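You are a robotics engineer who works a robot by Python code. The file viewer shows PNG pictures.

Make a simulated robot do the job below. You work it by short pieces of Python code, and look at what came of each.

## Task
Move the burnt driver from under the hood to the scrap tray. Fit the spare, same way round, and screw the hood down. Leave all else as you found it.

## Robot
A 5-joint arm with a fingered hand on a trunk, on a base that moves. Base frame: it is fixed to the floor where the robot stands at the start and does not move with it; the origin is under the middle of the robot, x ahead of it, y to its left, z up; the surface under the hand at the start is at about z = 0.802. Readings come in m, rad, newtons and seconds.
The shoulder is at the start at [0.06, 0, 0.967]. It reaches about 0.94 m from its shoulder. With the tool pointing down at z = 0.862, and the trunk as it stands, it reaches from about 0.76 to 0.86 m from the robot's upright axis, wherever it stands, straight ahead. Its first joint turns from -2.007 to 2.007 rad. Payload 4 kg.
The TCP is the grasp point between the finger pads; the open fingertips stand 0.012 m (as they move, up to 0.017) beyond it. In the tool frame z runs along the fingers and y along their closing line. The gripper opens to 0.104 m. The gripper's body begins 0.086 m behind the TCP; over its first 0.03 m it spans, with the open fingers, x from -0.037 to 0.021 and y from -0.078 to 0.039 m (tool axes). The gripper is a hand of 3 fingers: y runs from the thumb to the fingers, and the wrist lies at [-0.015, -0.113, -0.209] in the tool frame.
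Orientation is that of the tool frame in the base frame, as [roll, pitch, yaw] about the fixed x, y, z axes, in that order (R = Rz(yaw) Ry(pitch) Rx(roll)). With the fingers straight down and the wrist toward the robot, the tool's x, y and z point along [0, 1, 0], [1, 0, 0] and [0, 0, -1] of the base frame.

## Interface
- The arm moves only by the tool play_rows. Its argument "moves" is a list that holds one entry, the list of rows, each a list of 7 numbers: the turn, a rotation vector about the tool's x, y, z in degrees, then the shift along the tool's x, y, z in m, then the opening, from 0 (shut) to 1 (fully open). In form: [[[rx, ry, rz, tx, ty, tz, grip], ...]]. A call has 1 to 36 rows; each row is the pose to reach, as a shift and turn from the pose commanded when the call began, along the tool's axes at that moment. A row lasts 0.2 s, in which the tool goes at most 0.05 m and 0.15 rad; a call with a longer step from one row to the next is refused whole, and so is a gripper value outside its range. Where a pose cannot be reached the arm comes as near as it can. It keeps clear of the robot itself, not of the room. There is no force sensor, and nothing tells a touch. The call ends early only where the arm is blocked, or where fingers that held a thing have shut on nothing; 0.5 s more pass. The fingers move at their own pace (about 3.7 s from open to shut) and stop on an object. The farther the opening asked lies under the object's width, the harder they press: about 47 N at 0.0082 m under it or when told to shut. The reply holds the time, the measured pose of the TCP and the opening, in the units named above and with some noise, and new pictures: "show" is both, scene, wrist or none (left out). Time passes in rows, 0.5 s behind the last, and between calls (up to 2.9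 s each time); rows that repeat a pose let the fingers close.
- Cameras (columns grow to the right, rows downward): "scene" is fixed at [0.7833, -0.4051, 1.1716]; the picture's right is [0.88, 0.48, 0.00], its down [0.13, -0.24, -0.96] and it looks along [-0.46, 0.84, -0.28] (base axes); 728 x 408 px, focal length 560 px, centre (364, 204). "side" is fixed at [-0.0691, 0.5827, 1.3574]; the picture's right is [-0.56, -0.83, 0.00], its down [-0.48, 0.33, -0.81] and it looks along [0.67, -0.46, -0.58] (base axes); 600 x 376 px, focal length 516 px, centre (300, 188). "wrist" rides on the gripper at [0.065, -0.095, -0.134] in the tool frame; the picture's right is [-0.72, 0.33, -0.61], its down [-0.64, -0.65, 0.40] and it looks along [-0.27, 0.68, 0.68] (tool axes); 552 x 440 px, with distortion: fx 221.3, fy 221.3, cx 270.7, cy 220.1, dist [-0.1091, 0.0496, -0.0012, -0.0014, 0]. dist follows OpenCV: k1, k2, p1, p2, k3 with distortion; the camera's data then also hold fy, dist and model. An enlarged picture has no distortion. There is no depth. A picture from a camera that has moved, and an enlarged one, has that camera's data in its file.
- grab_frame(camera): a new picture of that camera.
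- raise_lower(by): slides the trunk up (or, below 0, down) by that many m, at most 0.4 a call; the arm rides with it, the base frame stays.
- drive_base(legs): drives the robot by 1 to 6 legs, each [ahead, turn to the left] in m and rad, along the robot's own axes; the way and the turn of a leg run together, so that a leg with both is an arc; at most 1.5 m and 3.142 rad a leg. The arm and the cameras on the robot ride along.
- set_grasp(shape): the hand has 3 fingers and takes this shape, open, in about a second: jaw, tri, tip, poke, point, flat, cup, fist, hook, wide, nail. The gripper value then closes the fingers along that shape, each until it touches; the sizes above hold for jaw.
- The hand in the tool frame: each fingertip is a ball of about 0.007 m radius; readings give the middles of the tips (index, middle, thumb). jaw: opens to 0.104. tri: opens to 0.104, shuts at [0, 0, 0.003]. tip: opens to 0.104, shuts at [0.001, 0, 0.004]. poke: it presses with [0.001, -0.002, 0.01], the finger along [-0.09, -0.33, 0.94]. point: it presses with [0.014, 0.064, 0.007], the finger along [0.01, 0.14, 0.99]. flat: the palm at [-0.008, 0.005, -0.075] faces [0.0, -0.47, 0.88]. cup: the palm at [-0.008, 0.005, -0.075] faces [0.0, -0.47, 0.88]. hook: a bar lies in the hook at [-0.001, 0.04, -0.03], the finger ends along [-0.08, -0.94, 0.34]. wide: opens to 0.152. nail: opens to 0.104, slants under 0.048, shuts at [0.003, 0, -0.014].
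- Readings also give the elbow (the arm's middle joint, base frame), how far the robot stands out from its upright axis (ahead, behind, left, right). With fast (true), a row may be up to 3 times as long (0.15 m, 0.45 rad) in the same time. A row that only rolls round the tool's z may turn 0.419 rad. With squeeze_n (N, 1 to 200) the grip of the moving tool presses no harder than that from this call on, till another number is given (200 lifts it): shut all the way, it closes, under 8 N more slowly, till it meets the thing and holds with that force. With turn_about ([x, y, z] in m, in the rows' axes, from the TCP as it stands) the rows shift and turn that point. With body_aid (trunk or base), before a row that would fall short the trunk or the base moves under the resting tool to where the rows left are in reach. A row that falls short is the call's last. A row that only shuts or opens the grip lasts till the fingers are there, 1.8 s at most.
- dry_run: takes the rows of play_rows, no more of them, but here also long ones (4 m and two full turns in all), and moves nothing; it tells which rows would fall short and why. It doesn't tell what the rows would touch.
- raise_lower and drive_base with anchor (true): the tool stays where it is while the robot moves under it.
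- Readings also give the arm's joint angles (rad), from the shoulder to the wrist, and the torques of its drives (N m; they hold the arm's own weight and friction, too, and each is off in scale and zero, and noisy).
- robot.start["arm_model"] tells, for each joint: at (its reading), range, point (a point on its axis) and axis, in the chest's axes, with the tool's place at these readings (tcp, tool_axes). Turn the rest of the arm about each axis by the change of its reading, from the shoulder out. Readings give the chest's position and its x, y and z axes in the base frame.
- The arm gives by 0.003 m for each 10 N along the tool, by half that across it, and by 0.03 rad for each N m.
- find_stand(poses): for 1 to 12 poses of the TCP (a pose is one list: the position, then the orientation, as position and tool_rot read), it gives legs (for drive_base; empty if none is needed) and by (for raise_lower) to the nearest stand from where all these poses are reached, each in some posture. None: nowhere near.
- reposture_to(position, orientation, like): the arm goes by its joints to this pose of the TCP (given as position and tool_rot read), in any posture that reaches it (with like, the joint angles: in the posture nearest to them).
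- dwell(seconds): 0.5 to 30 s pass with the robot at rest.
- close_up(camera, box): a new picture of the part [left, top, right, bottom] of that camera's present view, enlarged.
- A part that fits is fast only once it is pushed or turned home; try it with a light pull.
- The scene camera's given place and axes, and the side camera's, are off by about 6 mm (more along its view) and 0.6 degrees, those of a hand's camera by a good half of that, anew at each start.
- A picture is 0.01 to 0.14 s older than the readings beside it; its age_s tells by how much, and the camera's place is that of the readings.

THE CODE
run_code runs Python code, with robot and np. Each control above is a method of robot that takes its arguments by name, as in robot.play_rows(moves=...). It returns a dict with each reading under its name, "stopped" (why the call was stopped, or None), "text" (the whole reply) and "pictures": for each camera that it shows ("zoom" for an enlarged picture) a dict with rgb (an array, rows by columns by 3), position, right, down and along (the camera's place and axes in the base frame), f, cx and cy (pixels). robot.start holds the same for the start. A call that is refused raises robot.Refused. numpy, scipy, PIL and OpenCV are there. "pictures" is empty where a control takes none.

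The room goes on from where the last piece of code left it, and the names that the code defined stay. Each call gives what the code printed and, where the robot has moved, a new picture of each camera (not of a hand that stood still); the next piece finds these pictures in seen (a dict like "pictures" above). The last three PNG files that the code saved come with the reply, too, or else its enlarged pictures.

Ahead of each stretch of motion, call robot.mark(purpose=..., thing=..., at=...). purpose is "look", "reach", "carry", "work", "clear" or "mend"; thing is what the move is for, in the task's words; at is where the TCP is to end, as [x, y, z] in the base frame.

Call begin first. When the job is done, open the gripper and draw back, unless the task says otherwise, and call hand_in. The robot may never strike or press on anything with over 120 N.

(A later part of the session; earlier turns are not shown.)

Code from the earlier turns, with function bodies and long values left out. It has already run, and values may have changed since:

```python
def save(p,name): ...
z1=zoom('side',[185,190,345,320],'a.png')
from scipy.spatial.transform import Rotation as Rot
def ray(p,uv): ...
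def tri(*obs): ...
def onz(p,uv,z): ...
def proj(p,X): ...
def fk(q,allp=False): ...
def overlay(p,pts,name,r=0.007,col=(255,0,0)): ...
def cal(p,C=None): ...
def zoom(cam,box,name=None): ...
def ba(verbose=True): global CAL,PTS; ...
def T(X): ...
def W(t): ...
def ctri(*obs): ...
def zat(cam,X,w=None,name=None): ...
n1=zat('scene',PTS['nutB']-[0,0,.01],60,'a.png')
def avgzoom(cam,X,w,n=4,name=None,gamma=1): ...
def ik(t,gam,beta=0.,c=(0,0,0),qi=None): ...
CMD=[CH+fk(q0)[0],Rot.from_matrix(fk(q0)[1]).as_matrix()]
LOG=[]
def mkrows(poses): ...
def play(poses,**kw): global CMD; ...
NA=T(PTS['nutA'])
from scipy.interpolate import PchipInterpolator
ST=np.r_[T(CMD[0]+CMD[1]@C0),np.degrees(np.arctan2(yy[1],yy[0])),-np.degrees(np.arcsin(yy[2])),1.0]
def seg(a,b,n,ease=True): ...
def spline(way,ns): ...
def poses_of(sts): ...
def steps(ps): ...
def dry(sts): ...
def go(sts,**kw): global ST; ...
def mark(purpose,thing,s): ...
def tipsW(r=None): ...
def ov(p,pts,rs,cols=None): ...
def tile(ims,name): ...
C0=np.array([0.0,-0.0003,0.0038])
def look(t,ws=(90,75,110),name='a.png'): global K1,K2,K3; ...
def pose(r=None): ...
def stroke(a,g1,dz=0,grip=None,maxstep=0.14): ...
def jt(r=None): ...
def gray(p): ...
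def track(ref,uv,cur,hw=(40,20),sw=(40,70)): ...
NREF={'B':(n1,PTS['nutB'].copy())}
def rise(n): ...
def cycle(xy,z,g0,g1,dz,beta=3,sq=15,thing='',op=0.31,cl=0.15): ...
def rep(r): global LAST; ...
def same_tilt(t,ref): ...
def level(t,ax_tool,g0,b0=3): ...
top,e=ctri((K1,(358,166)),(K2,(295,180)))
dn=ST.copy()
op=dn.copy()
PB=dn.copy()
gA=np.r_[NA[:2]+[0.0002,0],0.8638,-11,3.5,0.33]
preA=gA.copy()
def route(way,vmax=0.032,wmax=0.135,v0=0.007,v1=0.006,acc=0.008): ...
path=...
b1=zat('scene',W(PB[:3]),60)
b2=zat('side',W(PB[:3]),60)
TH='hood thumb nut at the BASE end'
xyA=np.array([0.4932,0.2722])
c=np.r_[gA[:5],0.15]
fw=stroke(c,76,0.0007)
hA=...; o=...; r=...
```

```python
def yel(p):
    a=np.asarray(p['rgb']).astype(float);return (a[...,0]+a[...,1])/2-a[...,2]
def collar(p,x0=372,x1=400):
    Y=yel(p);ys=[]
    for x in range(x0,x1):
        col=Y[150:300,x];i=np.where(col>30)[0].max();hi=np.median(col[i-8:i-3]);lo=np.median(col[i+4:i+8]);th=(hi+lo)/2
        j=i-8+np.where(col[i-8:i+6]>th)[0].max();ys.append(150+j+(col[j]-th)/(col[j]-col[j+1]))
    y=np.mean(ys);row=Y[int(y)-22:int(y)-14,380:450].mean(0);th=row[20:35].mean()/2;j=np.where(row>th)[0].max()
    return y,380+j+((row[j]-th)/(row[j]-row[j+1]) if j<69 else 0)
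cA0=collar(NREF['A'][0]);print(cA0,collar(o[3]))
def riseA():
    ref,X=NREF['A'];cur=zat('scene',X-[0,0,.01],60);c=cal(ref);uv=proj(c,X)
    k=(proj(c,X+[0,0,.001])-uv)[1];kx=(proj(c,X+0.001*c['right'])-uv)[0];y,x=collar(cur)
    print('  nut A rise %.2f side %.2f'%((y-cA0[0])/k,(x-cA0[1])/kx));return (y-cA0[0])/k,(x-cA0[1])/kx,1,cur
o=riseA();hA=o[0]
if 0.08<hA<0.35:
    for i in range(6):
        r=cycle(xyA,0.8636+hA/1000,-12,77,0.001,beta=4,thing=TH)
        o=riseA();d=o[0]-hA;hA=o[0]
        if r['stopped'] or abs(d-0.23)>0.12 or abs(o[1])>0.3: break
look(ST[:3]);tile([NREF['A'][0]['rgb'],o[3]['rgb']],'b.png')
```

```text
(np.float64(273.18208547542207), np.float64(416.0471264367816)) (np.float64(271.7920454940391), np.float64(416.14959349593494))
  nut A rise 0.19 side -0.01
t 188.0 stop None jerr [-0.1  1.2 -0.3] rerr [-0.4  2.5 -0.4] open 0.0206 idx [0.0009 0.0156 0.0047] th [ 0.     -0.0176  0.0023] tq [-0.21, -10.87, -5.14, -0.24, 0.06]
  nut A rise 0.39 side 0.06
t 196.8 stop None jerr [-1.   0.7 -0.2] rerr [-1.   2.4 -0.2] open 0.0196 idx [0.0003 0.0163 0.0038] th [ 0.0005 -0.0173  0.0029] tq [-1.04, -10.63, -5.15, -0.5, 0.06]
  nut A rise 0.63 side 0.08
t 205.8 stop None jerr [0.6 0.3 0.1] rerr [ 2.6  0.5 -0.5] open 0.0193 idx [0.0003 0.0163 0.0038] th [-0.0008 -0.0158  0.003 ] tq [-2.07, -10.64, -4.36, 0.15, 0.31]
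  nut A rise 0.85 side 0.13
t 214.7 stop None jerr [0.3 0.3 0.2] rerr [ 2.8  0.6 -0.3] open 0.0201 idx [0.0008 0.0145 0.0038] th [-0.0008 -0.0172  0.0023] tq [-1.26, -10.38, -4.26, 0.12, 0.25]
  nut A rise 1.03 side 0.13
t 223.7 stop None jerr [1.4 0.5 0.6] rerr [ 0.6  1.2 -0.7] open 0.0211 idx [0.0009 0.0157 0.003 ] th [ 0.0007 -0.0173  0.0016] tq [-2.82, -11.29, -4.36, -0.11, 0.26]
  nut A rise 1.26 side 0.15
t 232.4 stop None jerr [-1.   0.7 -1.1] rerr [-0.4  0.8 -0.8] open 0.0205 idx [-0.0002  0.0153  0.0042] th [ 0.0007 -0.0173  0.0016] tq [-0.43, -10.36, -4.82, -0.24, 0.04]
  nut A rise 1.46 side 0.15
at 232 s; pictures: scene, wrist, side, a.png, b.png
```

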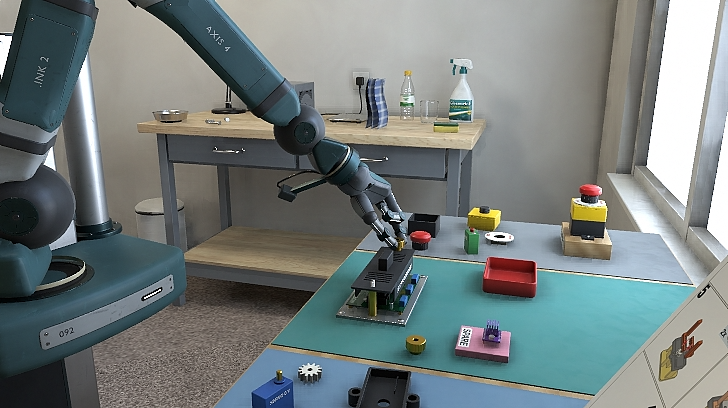

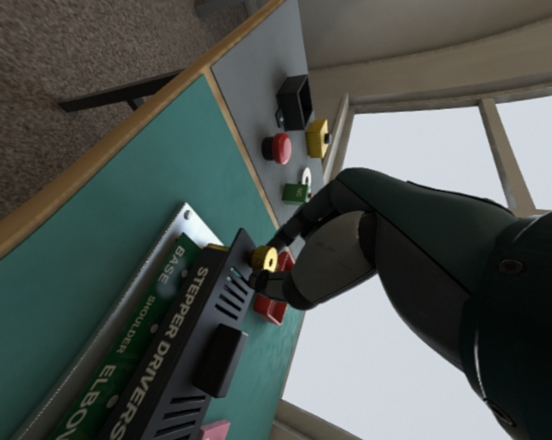

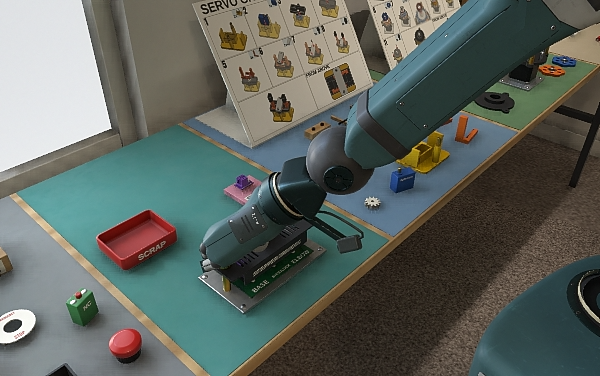

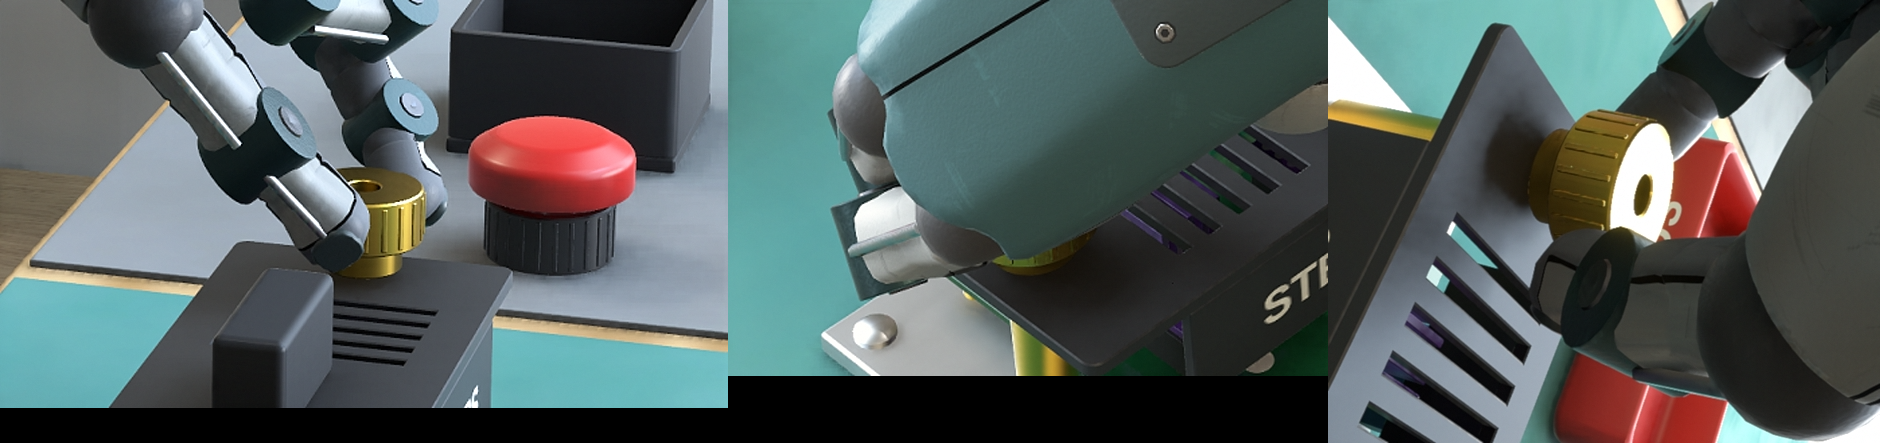

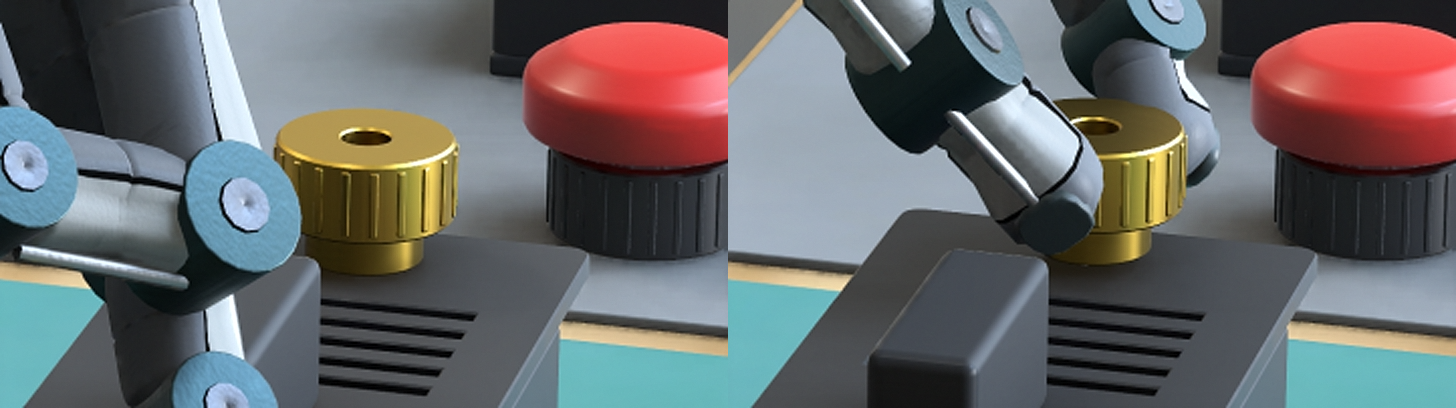

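```python
sA=o[1]
for i in range(14):
    r=cycle(xyA,0.8636+hA/1000,-12,76,0.001,beta=4,thing=TH)
    o=riseA();d=o[0]-hA;hA=o[0];ds=o[1]-sA;sA=o[1]
    if r['stopped'] or abs(d-0.22)>0.1 or abs(ds)>0.2: break
look(ST[:3]);tile([NREF['A'][0]['rgb'],o[3]['rgb']],'b.png')
```

```text
t 241.4 stop None jerr [0.6 0.9 0.5] rerr [1.4 1.1 0.4] open 0.0199 idx [0.0001 0.0159 0.0031] th [-0.0008 -0.0158  0.0026] tq [-1.89, -10.82, -5.34, -0.26, 0.22]
  nut A rise 1.70 side 0.20
t 250.2 stop None jerr [1.2 1.2 0.1] rerr [ 1.9  1.8 -0.4] open 0.0203 idx [0.0006 0.0152 0.0031] th [ 0.001  -0.0171  0.0028] tq [-2.71, -10.58, -4.15, -0.06, 0.21]
  nut A rise 1.90 side 0.17
t 259.1 stop None jerr [0.1 1.1 0.2] rerr [0.3 1.7 0.5] open 0.0174 idx [-0.0003  0.0152  0.0045] th [ 0.0006 -0.0177  0.0029] tq [1.83, -11.5, -5.17, -0.41, -0.11]
  nut A rise 2.10 side 0.27
t 268.2 stop None jerr [ 0.   0.5 -0.4] rerr [ 1.2  1.  -0.2] open 0.0194 idx [-0.0003  0.0152  0.0045] th [-0.0004 -0.017   0.0032] tq [-2.44, -10.58, -4.88, -0.05, 0.26]
  nut A rise 2.31 side 0.24
t 276.9 stop None jerr [-0.1  1.1 -0.1] rerr [0.2 0.5 0.2] open 0.0221 idx [0.0004 0.0149 0.0027] th [ 0.0008 -0.0172  0.002 ] tq [-0.53, -11.08, -4.95, -0.21, 0.1]
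  nut A rise 2.50 side 0.28
t 285.6 stop None jerr [-0.3  1.1  0.2] rerr [-0.1  0.2  0.1] open 0.0224 idx [0.     0.0163 0.0028] th [ 0.0008 -0.0172  0.002 ] tq [-0.54, -10.41, -6.09, -0.55, 0.03]
  nut A rise 2.75 side 0.32
t 294.5 stop None jerr [0.2 0.5 0.3] rerr [ 0.8  1.3 -1. ] open 0.0185 idx [-0.0002  0.0146  0.0049] th [ 0.0003 -0.0167  0.0016] tq [-1.96, -11.04, -5.16, 0.02, 0.21]
  nut A rise 2.97 side 0.34
t 303.7 stop None jerr [-0.4  0.9  0.6] rerr [-0.1  1.  -0.3] open 0.0207 idx [-0.0002  0.0149  0.0028] th [ 0.0003 -0.0167  0.0016] tq [0.92, -11.32, -5.32, -0.17, 0.01]
  nut A rise 3.19 side 0.45
t 313.0 stop None jerr [-0.2  0.9  0.4] rerr [ 0.2  1.3 -0.3] open 0.0201 idx [-0.0002  0.0149  0.0028] th [ 0.0006 -0.0174  0.0027] tq [1.54, -11.03, -4.91, -0.24, 0.02]
  nut A rise 3.40 side 0.53
t 321.8 stop None jerr [-0.5  0.8 -0. ] rerr [-0.1  1.2 -0.5] open 0.0206 idx [-0.0002  0.0149  0.0028] th [ 0.0002 -0.0176  0.0021] tq [-0.6, -11.03, -5.38, -0.27, 0.12]
  nut A rise 3.63 side 0.56
t 331.0 stop None jerr [1.  1.2 1.2] rerr [ 0.8  1.  -0.6] open 0.0184 idx [0.0004 0.0153 0.0035] th [-0.0003 -0.0171  0.0014] tq [-1.96, -10.6, -4.21, 0.02, 0.28]
  nut A rise 3.87 side 0.58
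t 339.8 stop None jerr [0.2 1.1 1.1] rerr [-0.3  1.2 -1.1] open 0.0189 idx [0.0004 0.0153 0.0035] th [-0.0003 -0.0171  0.0014] tq [0.89, -11.52, -5.88, -0.4, 0.06]
  nut A rise 4.98 side 0.67
at 340 s; pictures: scene, wrist, side, a.png, b.png
```

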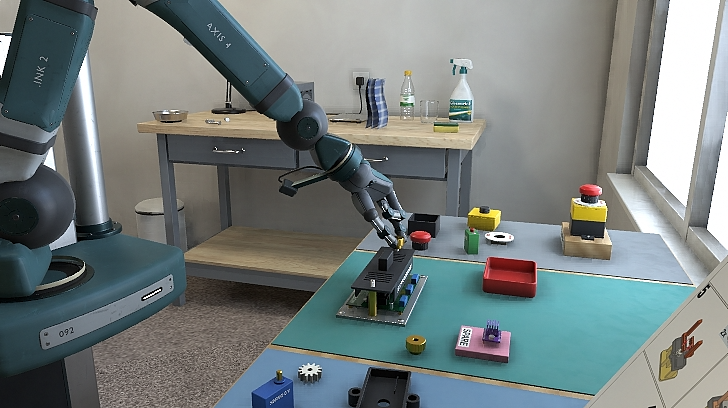

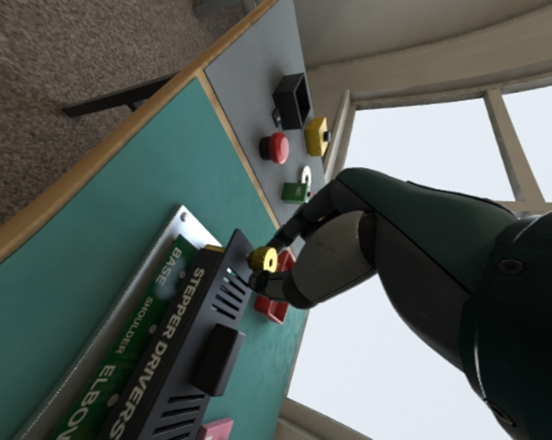

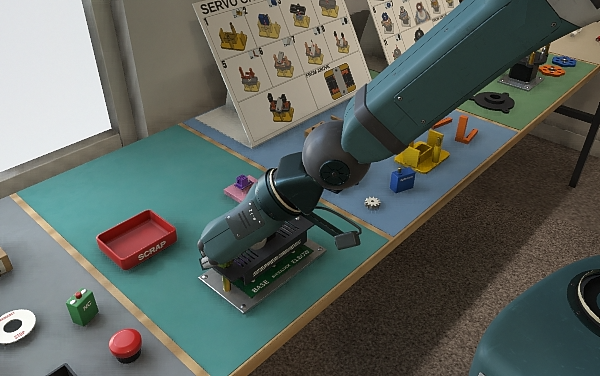

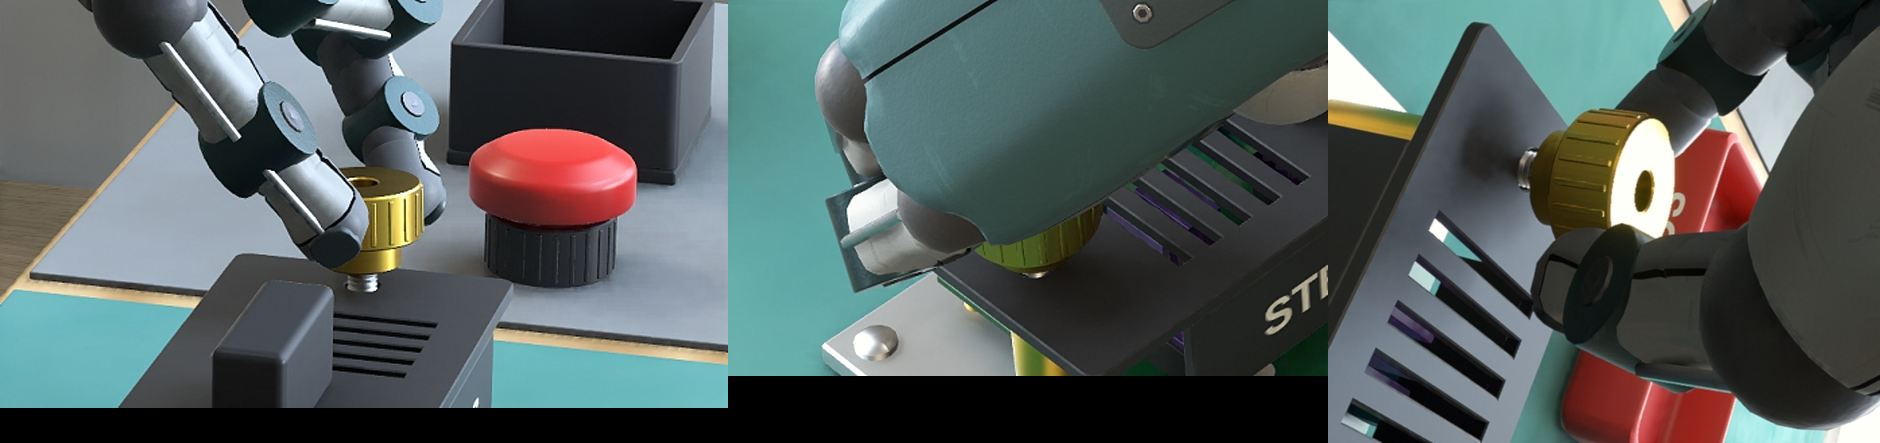

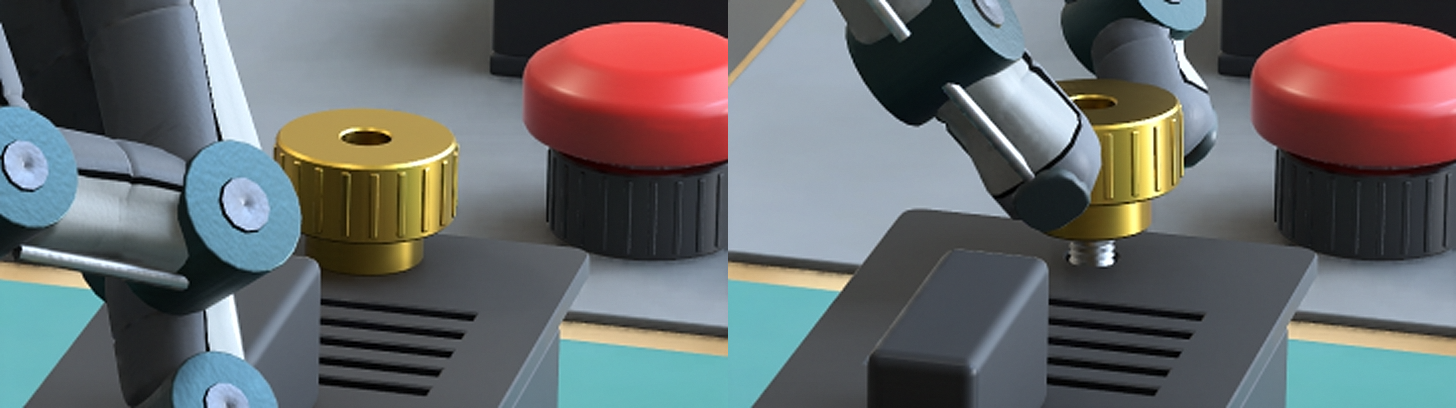

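```python
up=ST.copy();up[2]+=0.012
lev=up.copy();lev[3]-=8
PA=same_tilt([0.575,0.322,0.821],lev);print(PA)
mark('carry',TH,np.r_[PA[:2],0.814,PA[3:]])
go(seg(ST,up,4)+route([up,np.r_[0.535,0.298,0.885,PA[3]+4,4,.15],np.r_[0.572,0.32,0.855,PA[3:]],PA],v1=.003));look(ST[:3])
```

```text
[ 0.575   0.322   0.821  67.4433  4.      0.15  ]
t 342.6 stop None jerr [-1.6  0.9 -1.1] rerr [-0.1  1.2 -1. ] open 0.0188 idx [0.0004 0.0153 0.0035] th [-0.0009 -0.0177  0.0018] tq [-0.08, -15.6, -6.68, -0.64, 0.1]
at 343 s; pictures: scene, wrist, side, a.png
```

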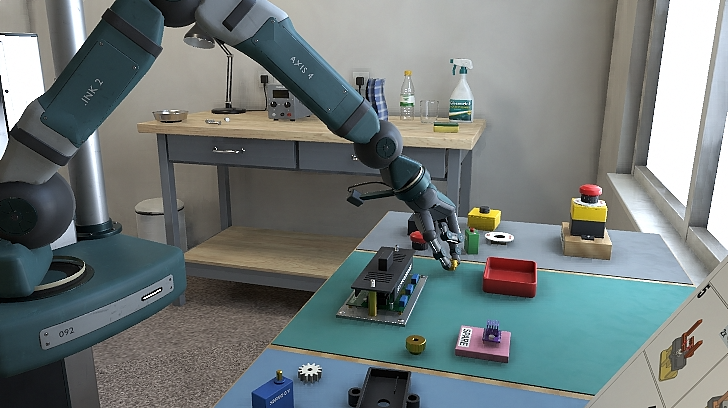

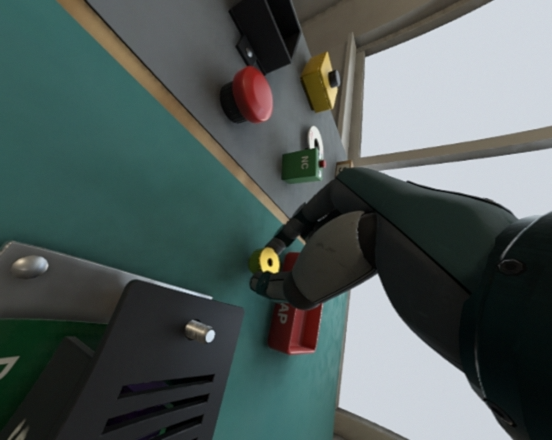

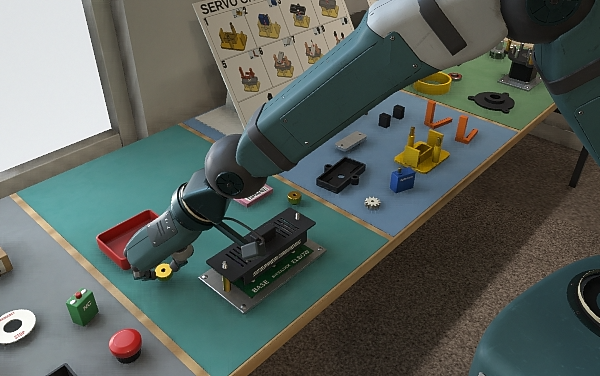

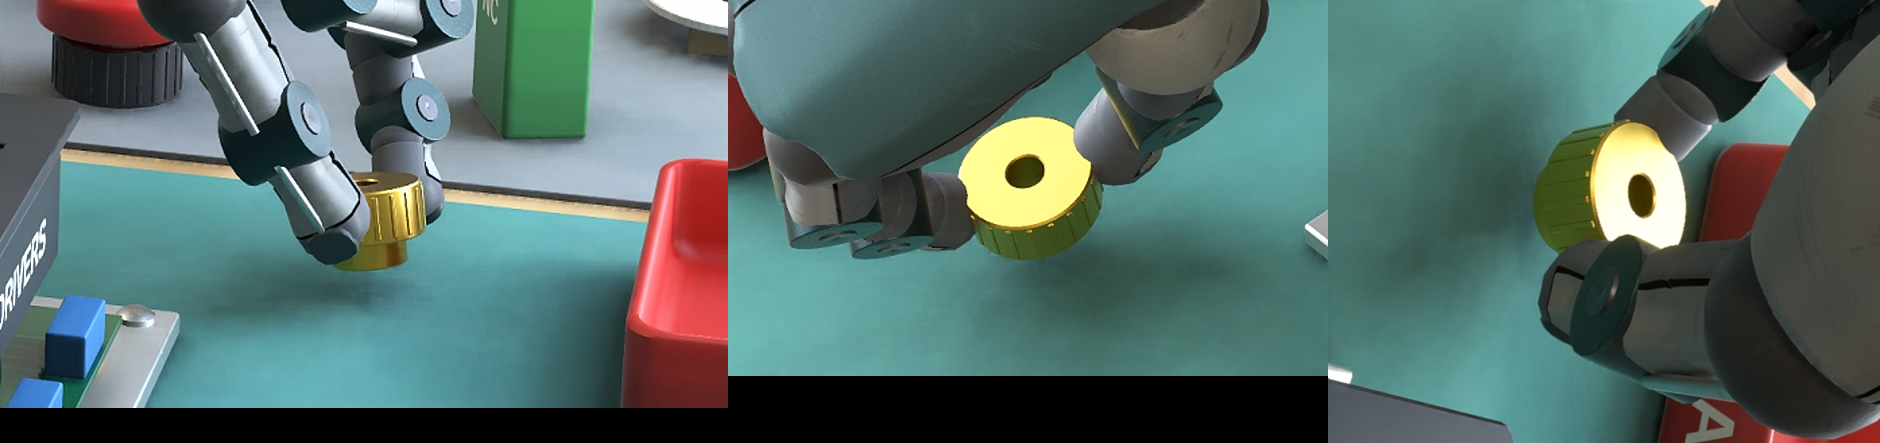

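```python
top,e=ctri((K1,(365,182)),(K2,(296,171)));print(T(top),e)
ax=W([np.tan(np.radians(-6)),np.tan(np.radians(9)),1]);ax/=np.linalg.norm(ax)
axt=CMD[1].T@ax;topt=CMD[1].T@(top-CMD[0])
gb=level(ST[:3],axt,60);print(gb)
p,R,_=ik(ST[:3],*gb,C0);tz=(p+R@topt)[2]
dn=np.r_[ST[:2],ST[2]-(tz-0.8185),gb,0.15];print(dn)
print('skirt',*[f(ctri((n1,(150,393)),(z1,(421,149)))) for f in(lambda a:T(a[0]),lambda a:a[1])])
assert dn[2]>0.8125 and abs(gb[1])<7
go(seg(ST,dn,4)+[dn]);PA=dn.copy()
op=dn.copy();op[5]=0.33
mark('clear',TH,op);go([op])
gH=np.r_[0.4934,0.1978,0.8635,0,0,0.28]
mark('reach','hood',gH)
go(route([op,op+[0,0,.03,0,0,0],np.r_[0.555,0.295,0.89,42,0,.3],np.r_[0.50,0.208,0.898,4,0,.28],gH+[0,0,0.012,0,0,0],gH],v0=.003,v1=.002))
look(ST[:3])
```

```text
[0.5748 0.3223 0.8257] [0.0001, 0.0001]
[54.5247 -2.0231]
[ 0.575   0.322   0.8138 54.5247 -2.0231  0.15  ]
skirt [0.4644 0.1349 0.8266] [0.0001, 0.0001]
t 343.9 stop None jerr [-0.9  0.8  1. ] rerr [-0.5  0.9 -0. ] open 0.0198 idx [0.0011 0.0145 0.0036] th [-0.0008 -0.0174  0.002 ] tq [-0.83, -15.19, -5.87, -0.5, 0.14]
t 345.1 stop None jerr [-1.2  1.3  0.5] rerr [-0.6  2.6 -0.3] open 0.0355 idx [0.0004 0.0243 0.0038] th [ 0.0007 -0.0249  0.0029] tq [-0.46, -15.92, -6.08, -0.58, 0.11]
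t 348.3 stop None jerr [-1.2  1.7 -0.3] rerr [-0.6  1.8 -0.4] open 0.0308 idx [-0.0002  0.0216  0.0036] th [ 0.0002 -0.0229  0.0031] tq [-0.29, -10.15, -5.98, -0.5, 0.06]
at 348 s; pictures: scene, wrist, side, a.png
```

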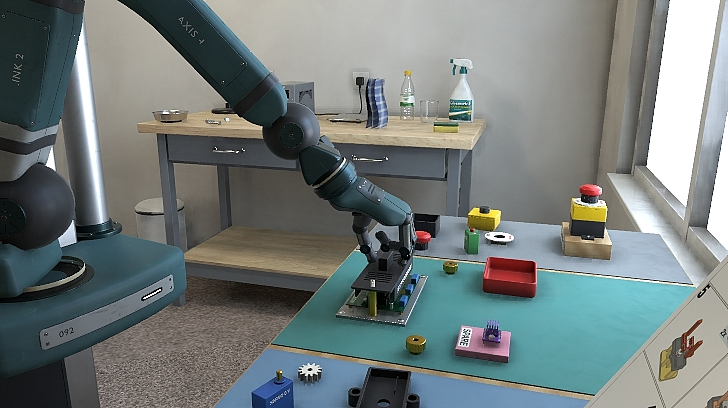

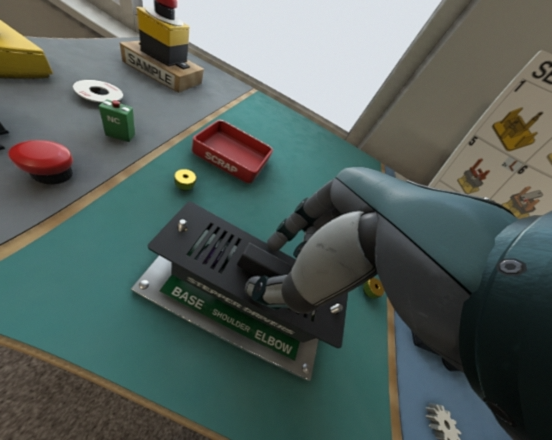

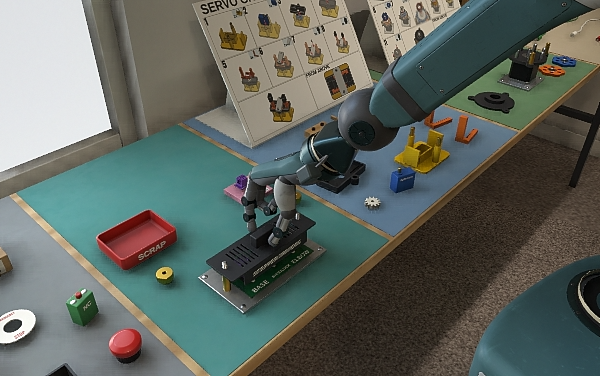

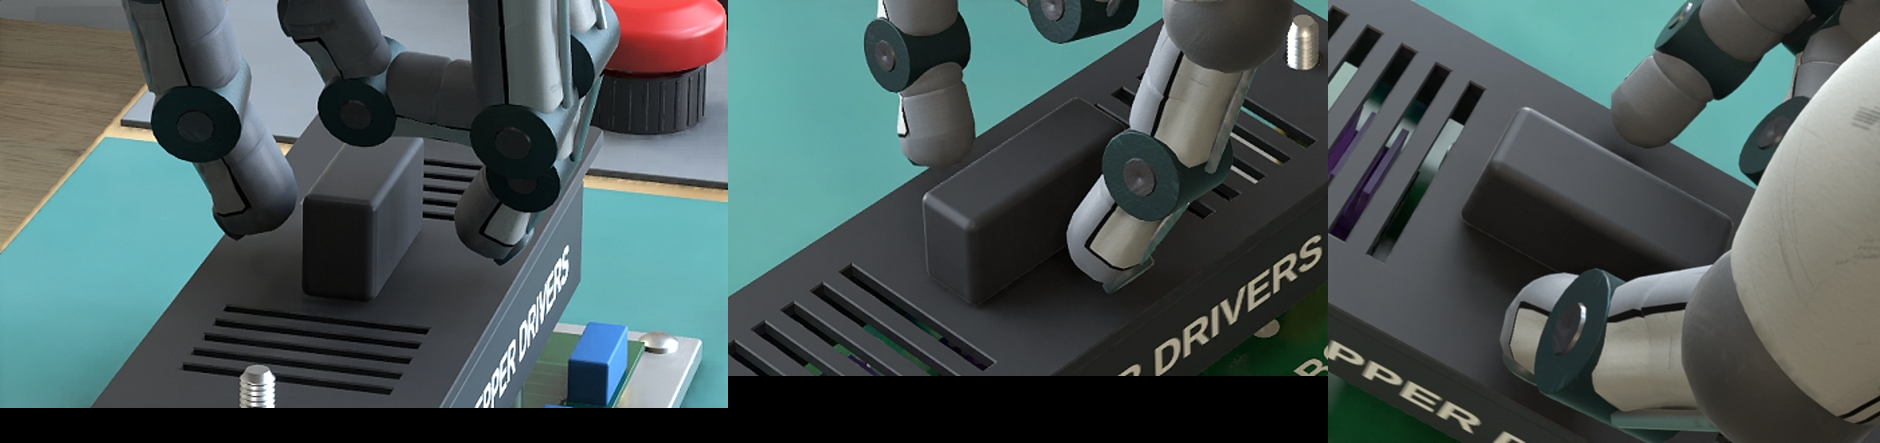

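```python
HC=W([0.4934,0.1985,0.855])
ref_h1=zat('scene',HC,150);ref_h2=zat('side',HC,135)
tile([ref_h1['rgb'],ref_h2['rgb']],'b.png')
c=np.r_[gH[:5],0.04]
go([c],squeeze_n=20)
up=c+[0,0,0.05,0,0,0]
PH=same_tilt([0.775,0.185,0.8635-0.0246],c);print(PH)
mark('carry','hood',PH)
go([c+[0,0,z,0,0,0] for z in(.002,.005,.009,.014,.022,.032,.043,.05)])
look([0.4934,0.1985,0.87],(190,160,260))
```

```text
t 349.4 stop None jerr [-1.2  0.7 -0.5] rerr [-1.   1.5 -0.3] open 0.0127 idx [0.0009 0.011  0.0028] th [ 0.     -0.0116  0.0023] tq [0.8, -10.98, -7.28, -1.0, 0.1]
[ 0.775   0.185   0.8389 -9.1263  0.      0.04  ]
t 351.5 stop None jerr [-1.3  0.7 -0.1] rerr [-0.4  0.8  0.8] open 0.0123 idx [0.0009 0.011  0.0028] th [ 0.     -0.0116  0.0023] tq [0.02, -9.65, -7.21, -0.61, 0.0]
at 352 s; pictures: scene, wrist, side, b.png, a.png
```

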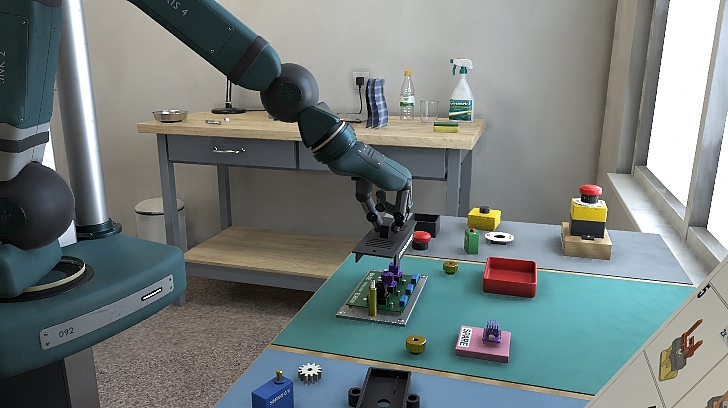

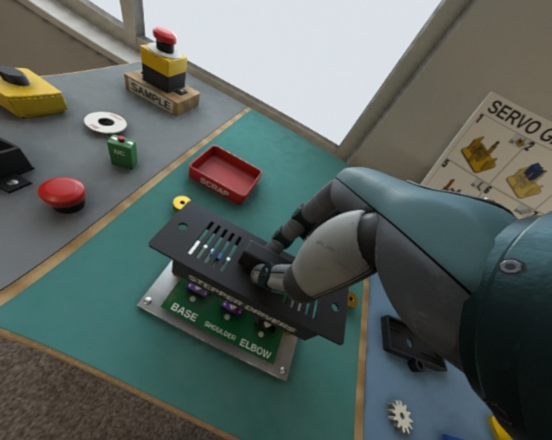

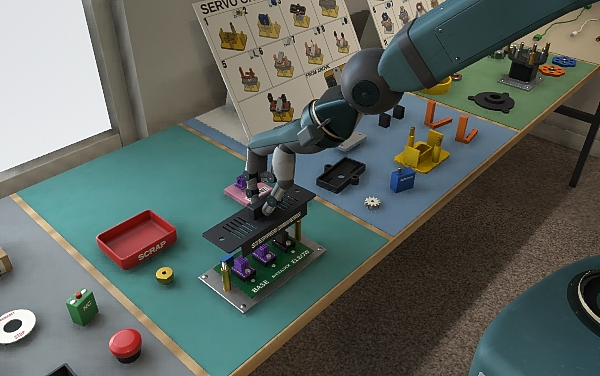

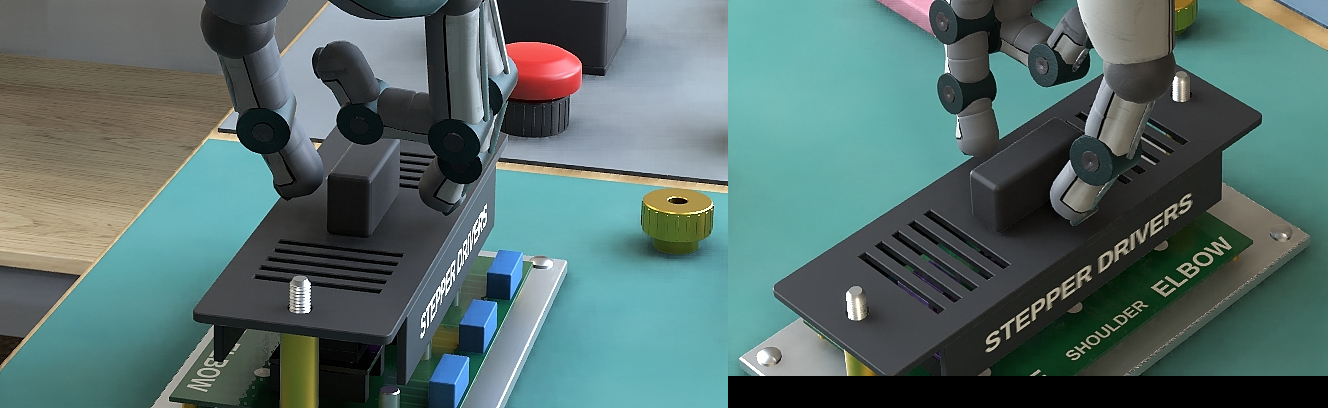

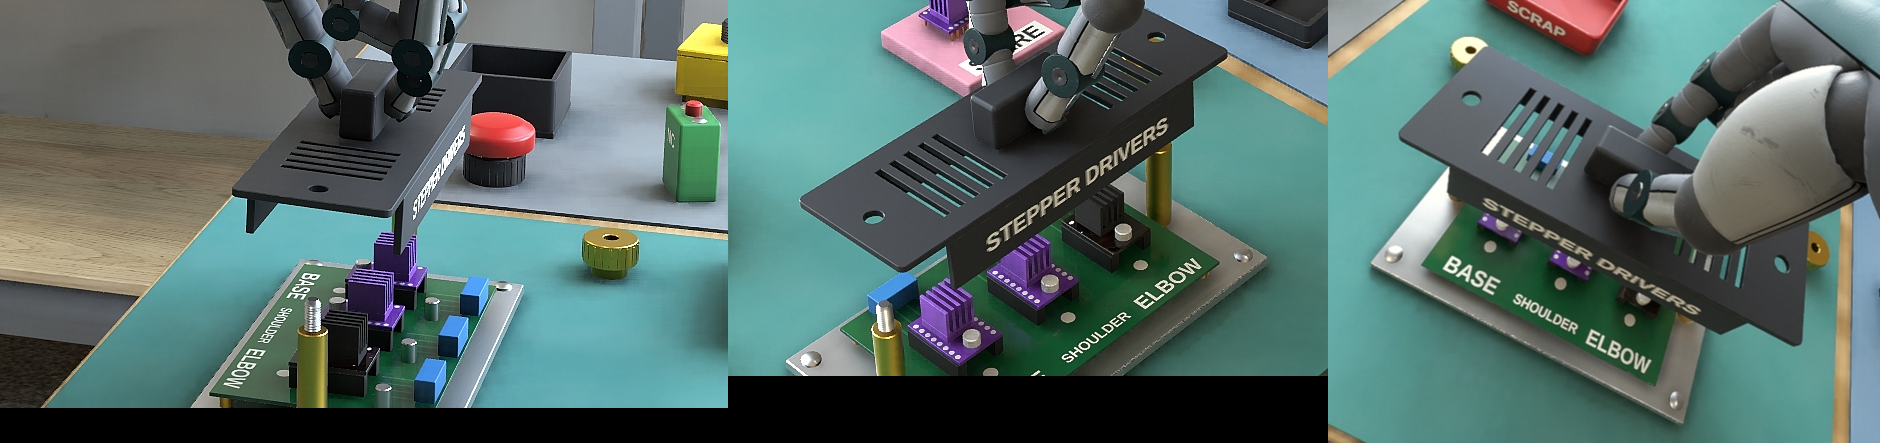

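```python
way=[ST,same_tilt([0.60,0.193,0.916],c),same_tilt([0.755,0.186,0.895],c),same_tilt([0.775,0.185,0.86],c),PH+[0,0,0.0003,0,0,0]]
pth=[same_tilt(s[:3],c) for s in route(way,v1=.002,acc=0.006)]
go(pth+[pth[-1]])
look([0.775,0.185,0.825],(190,130,260))
```

```text
t 354.8 stop None jerr [-0.5  1.6  0.3] rerr [-1.3  0.7  1.1] open 0.0123 idx [0.0009 0.011  0.0028] th [ 0.     -0.0116  0.0023] tq [-0.44, -20.5, -7.34, -0.72, 0.17]
at 355 s; pictures: scene, wrist, side, a.png
```

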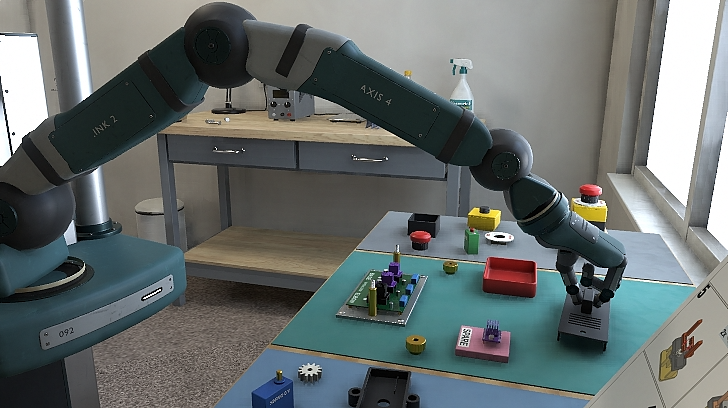

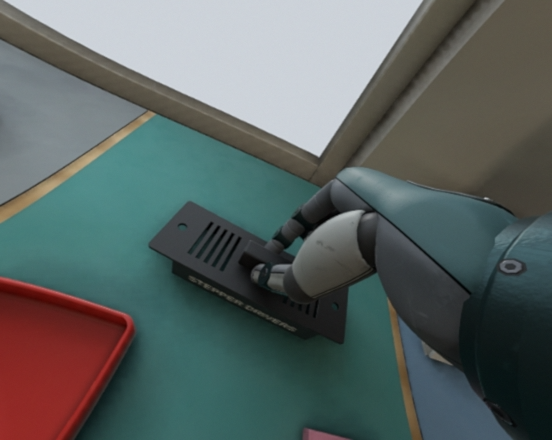

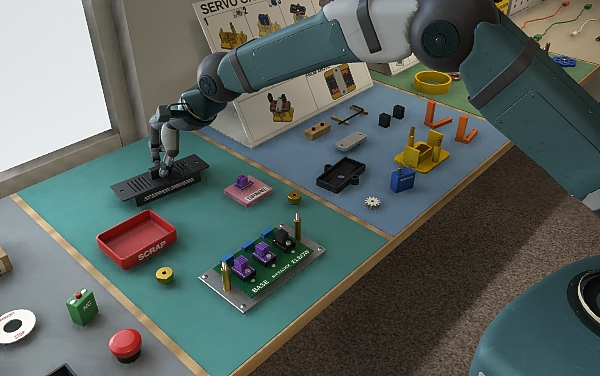

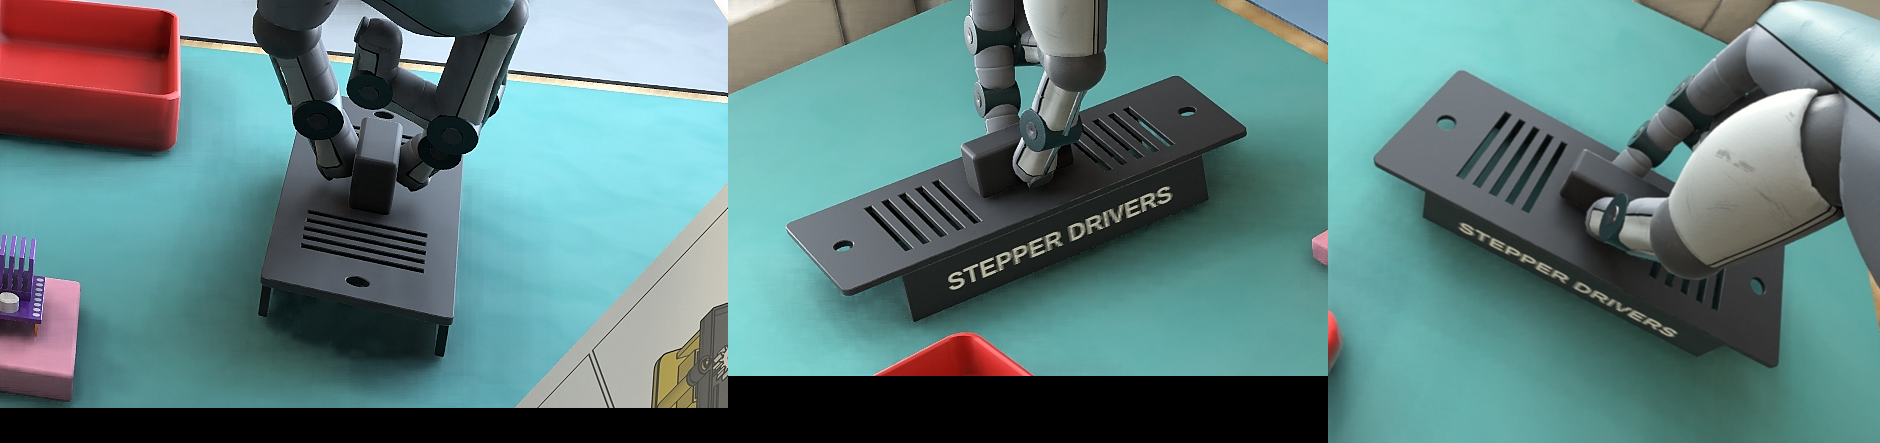

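```python
for a,b in(((357,281),(459,111)),((384,115),(115,246)),((259,316),(481,200))):
    X,e=ctri((K1,a),(K2,b));print(T(X),e)
d1=avgzoom('scene',W([0.493,0.16,0.83]),55,4,None,0.55);d2=avgzoom('side',W([0.493,0.157,0.83]),45,4,None,0.55)
tile([d1['rgb'],d2['rgb']],'a.png')
d3=avgzoom('scene',W([0.493,0.215,0.83]),70,3,None,0.8);d4=avgzoom('side',W([0.493,0.1985,0.83]),45,3,None,0.8)
tile([d3['rgb'],d4['rgb']],'b.png')
d5=avgzoom('scene',W([0.658,0.09,0.826]),55,3,None,0.9);d6=avgzoom('side',W([0.658,0.09,0.826]),40,3,None,0.9)
tile([d5['rgb'],d6['rgb']],'c.png')
```

```text
[0.7664 0.1124 0.831 ] [0.0, 0.0]
[0.7876 0.2586 0.8293] [0.0001, 0.0001]
[0.7391 0.126  0.8065] [0.0001, 0.0001]
at 355 s; pictures: a.png, b.png, c.png
```

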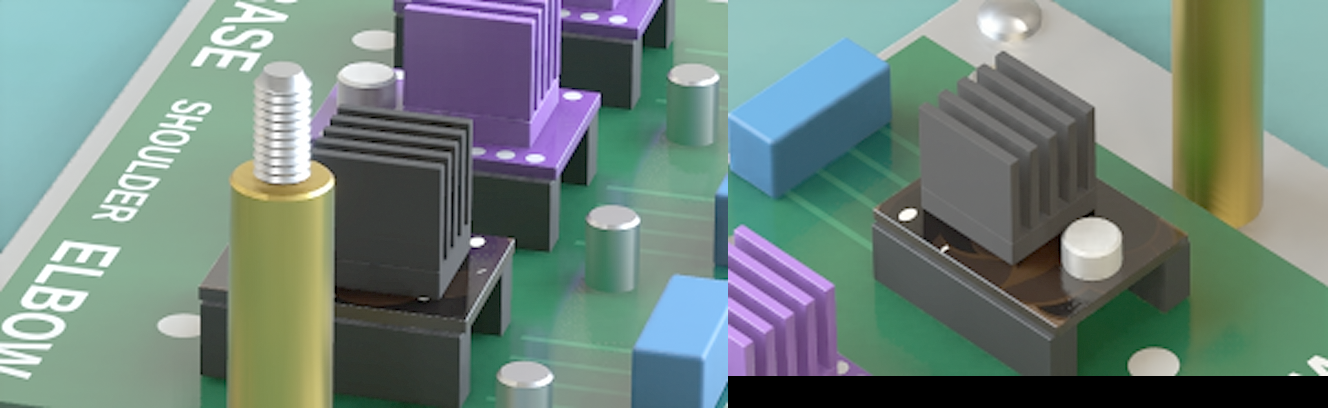

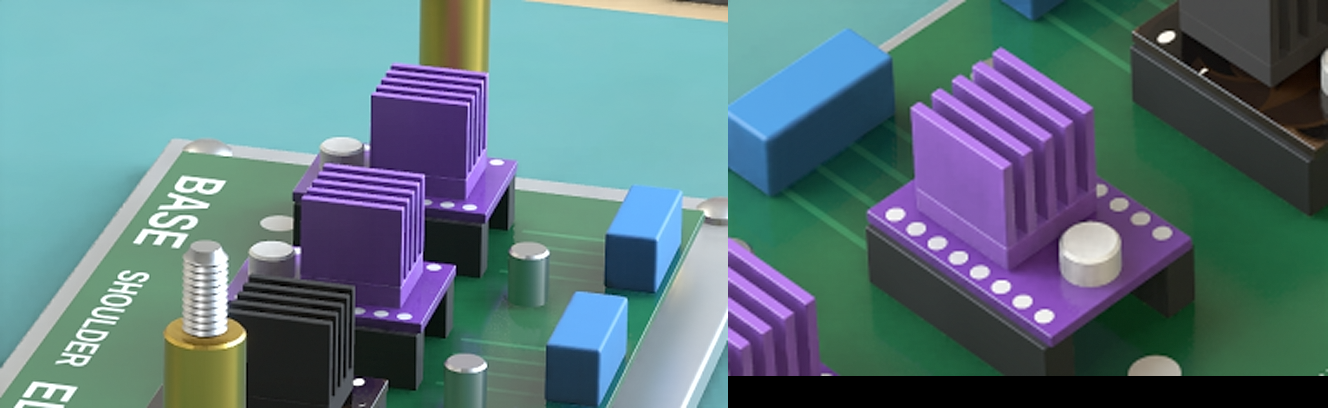

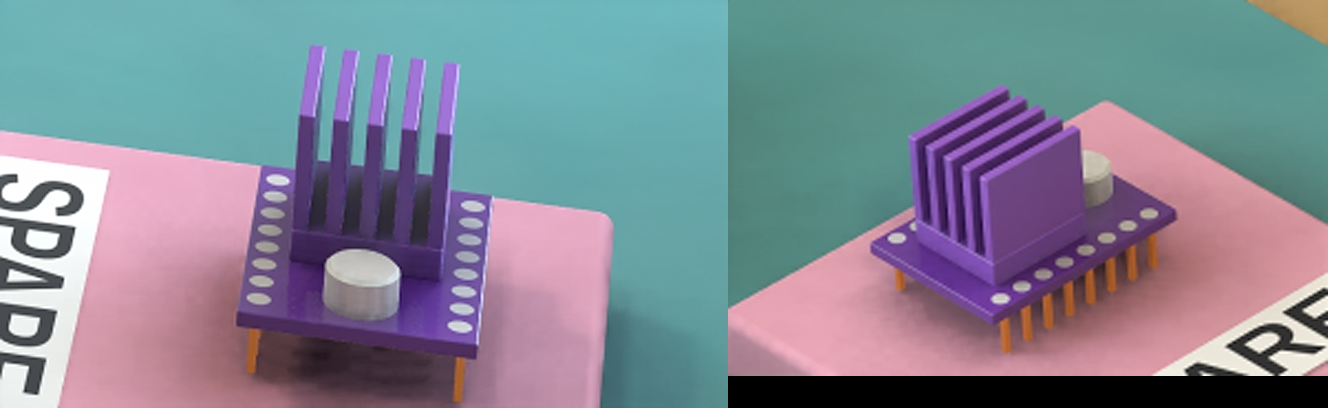

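```python
KH=(K1,K2,K3);jtH=jt()
L1=zat('scene',W([0.4934,0.1985,0.87]),190);L2=zat('side',W([0.4934,0.1985,0.87]),160)
XB,e=ctri((L1,(318,188.5)),(L2,(428,37)));print('lifted hole B',T(XB),e)
jtL=jt(LOG[-2][1]);tB=jtL[1].T@(XB-jtL[0]);print('predicted now',T(jtH[0]+jtH[1]@tB))
def edgept(cam,t):
    p=zat(cam,W(t),60);a=np.asarray(p['rgb']).astype(float);H,Wd=a.shape[:2]
    uv=proj(cal(p),W(t));x=int(round(uv[0]));y=int(round(uv[1]))
    if not(10<x<Wd-10 and 30<y<H-30): return None
    col=a[y-28:y+29,x-2:x+3].mean(1);s=(col[:,1]-col[:,0])/(col[:,1]+col[:,0]+1)
    g=s>0.1;ch=np.where(g[1:]!=g[:-1])[0]
    if len(ch)==0: return None
    j=ch[np.argmin(abs(ch-28))];return p,(x,y-28+j+(0.1-s[j])/(s[j+1]-s[j]))
EDG=[]
for cam,v0,z,key in(('scene',0.380,0.802,'hi'),('side',0.380,0.800,'hi'),('scene',0.0205,0.800,'lo'),('side',0.0205,0.802,'lo')):
    out=[]
    for u in np.arange(0.41,0.93,0.05):
        e=edgept(cam,[u,v0,z])
        if e: t=T(onz(cal(e[0]),e[1],z));out.append((round(float(t[0]),3),round(float(t[1]),4)));EDG.append((key,z,e[0],e[1],t))
    print(cam,key,out)
```

```text
lifted hole B [0.4945 0.1246 0.9028] [0.0, 0.0]
predicted now [0.7655 0.1132 0.829 ]
scene hi [(0.411, 0.3759), (0.461, 0.3764), (0.511, 0.3769), (0.56, 0.3774), (0.61, 0.3779), (0.76, 0.375), (0.86, 0.3803), (0.91, 0.3809)]
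side hi [(0.615, 0.377), (0.665, 0.377), (0.716, 0.377), (0.766, 0.377), (0.816, 0.3769), (0.867, 0.3769), (0.917, 0.3769)]
scene lo [(0.41, 0.0211), (0.46, 0.0215), (0.51, 0.0217), (0.56, 0.0221), (0.61, 0.0224), (0.66, 0.0226), (0.71, 0.0229), (0.76, 0.0232)]
side lo [(0.41, 0.02), (0.46, 0.0199), (0.511, 0.0199), (0.561, 0.0197), (0.611, 0.0196), (0.661, 0.0195), (0.711, 0.0194), (0.761, 0.0192), (0.812, 0.0191), (0.862, 0.019), (0.912, 0.0188)]
at 355 s; pictures: 348_zoom.png, 349_zoom.png, 350_zoom.png
```

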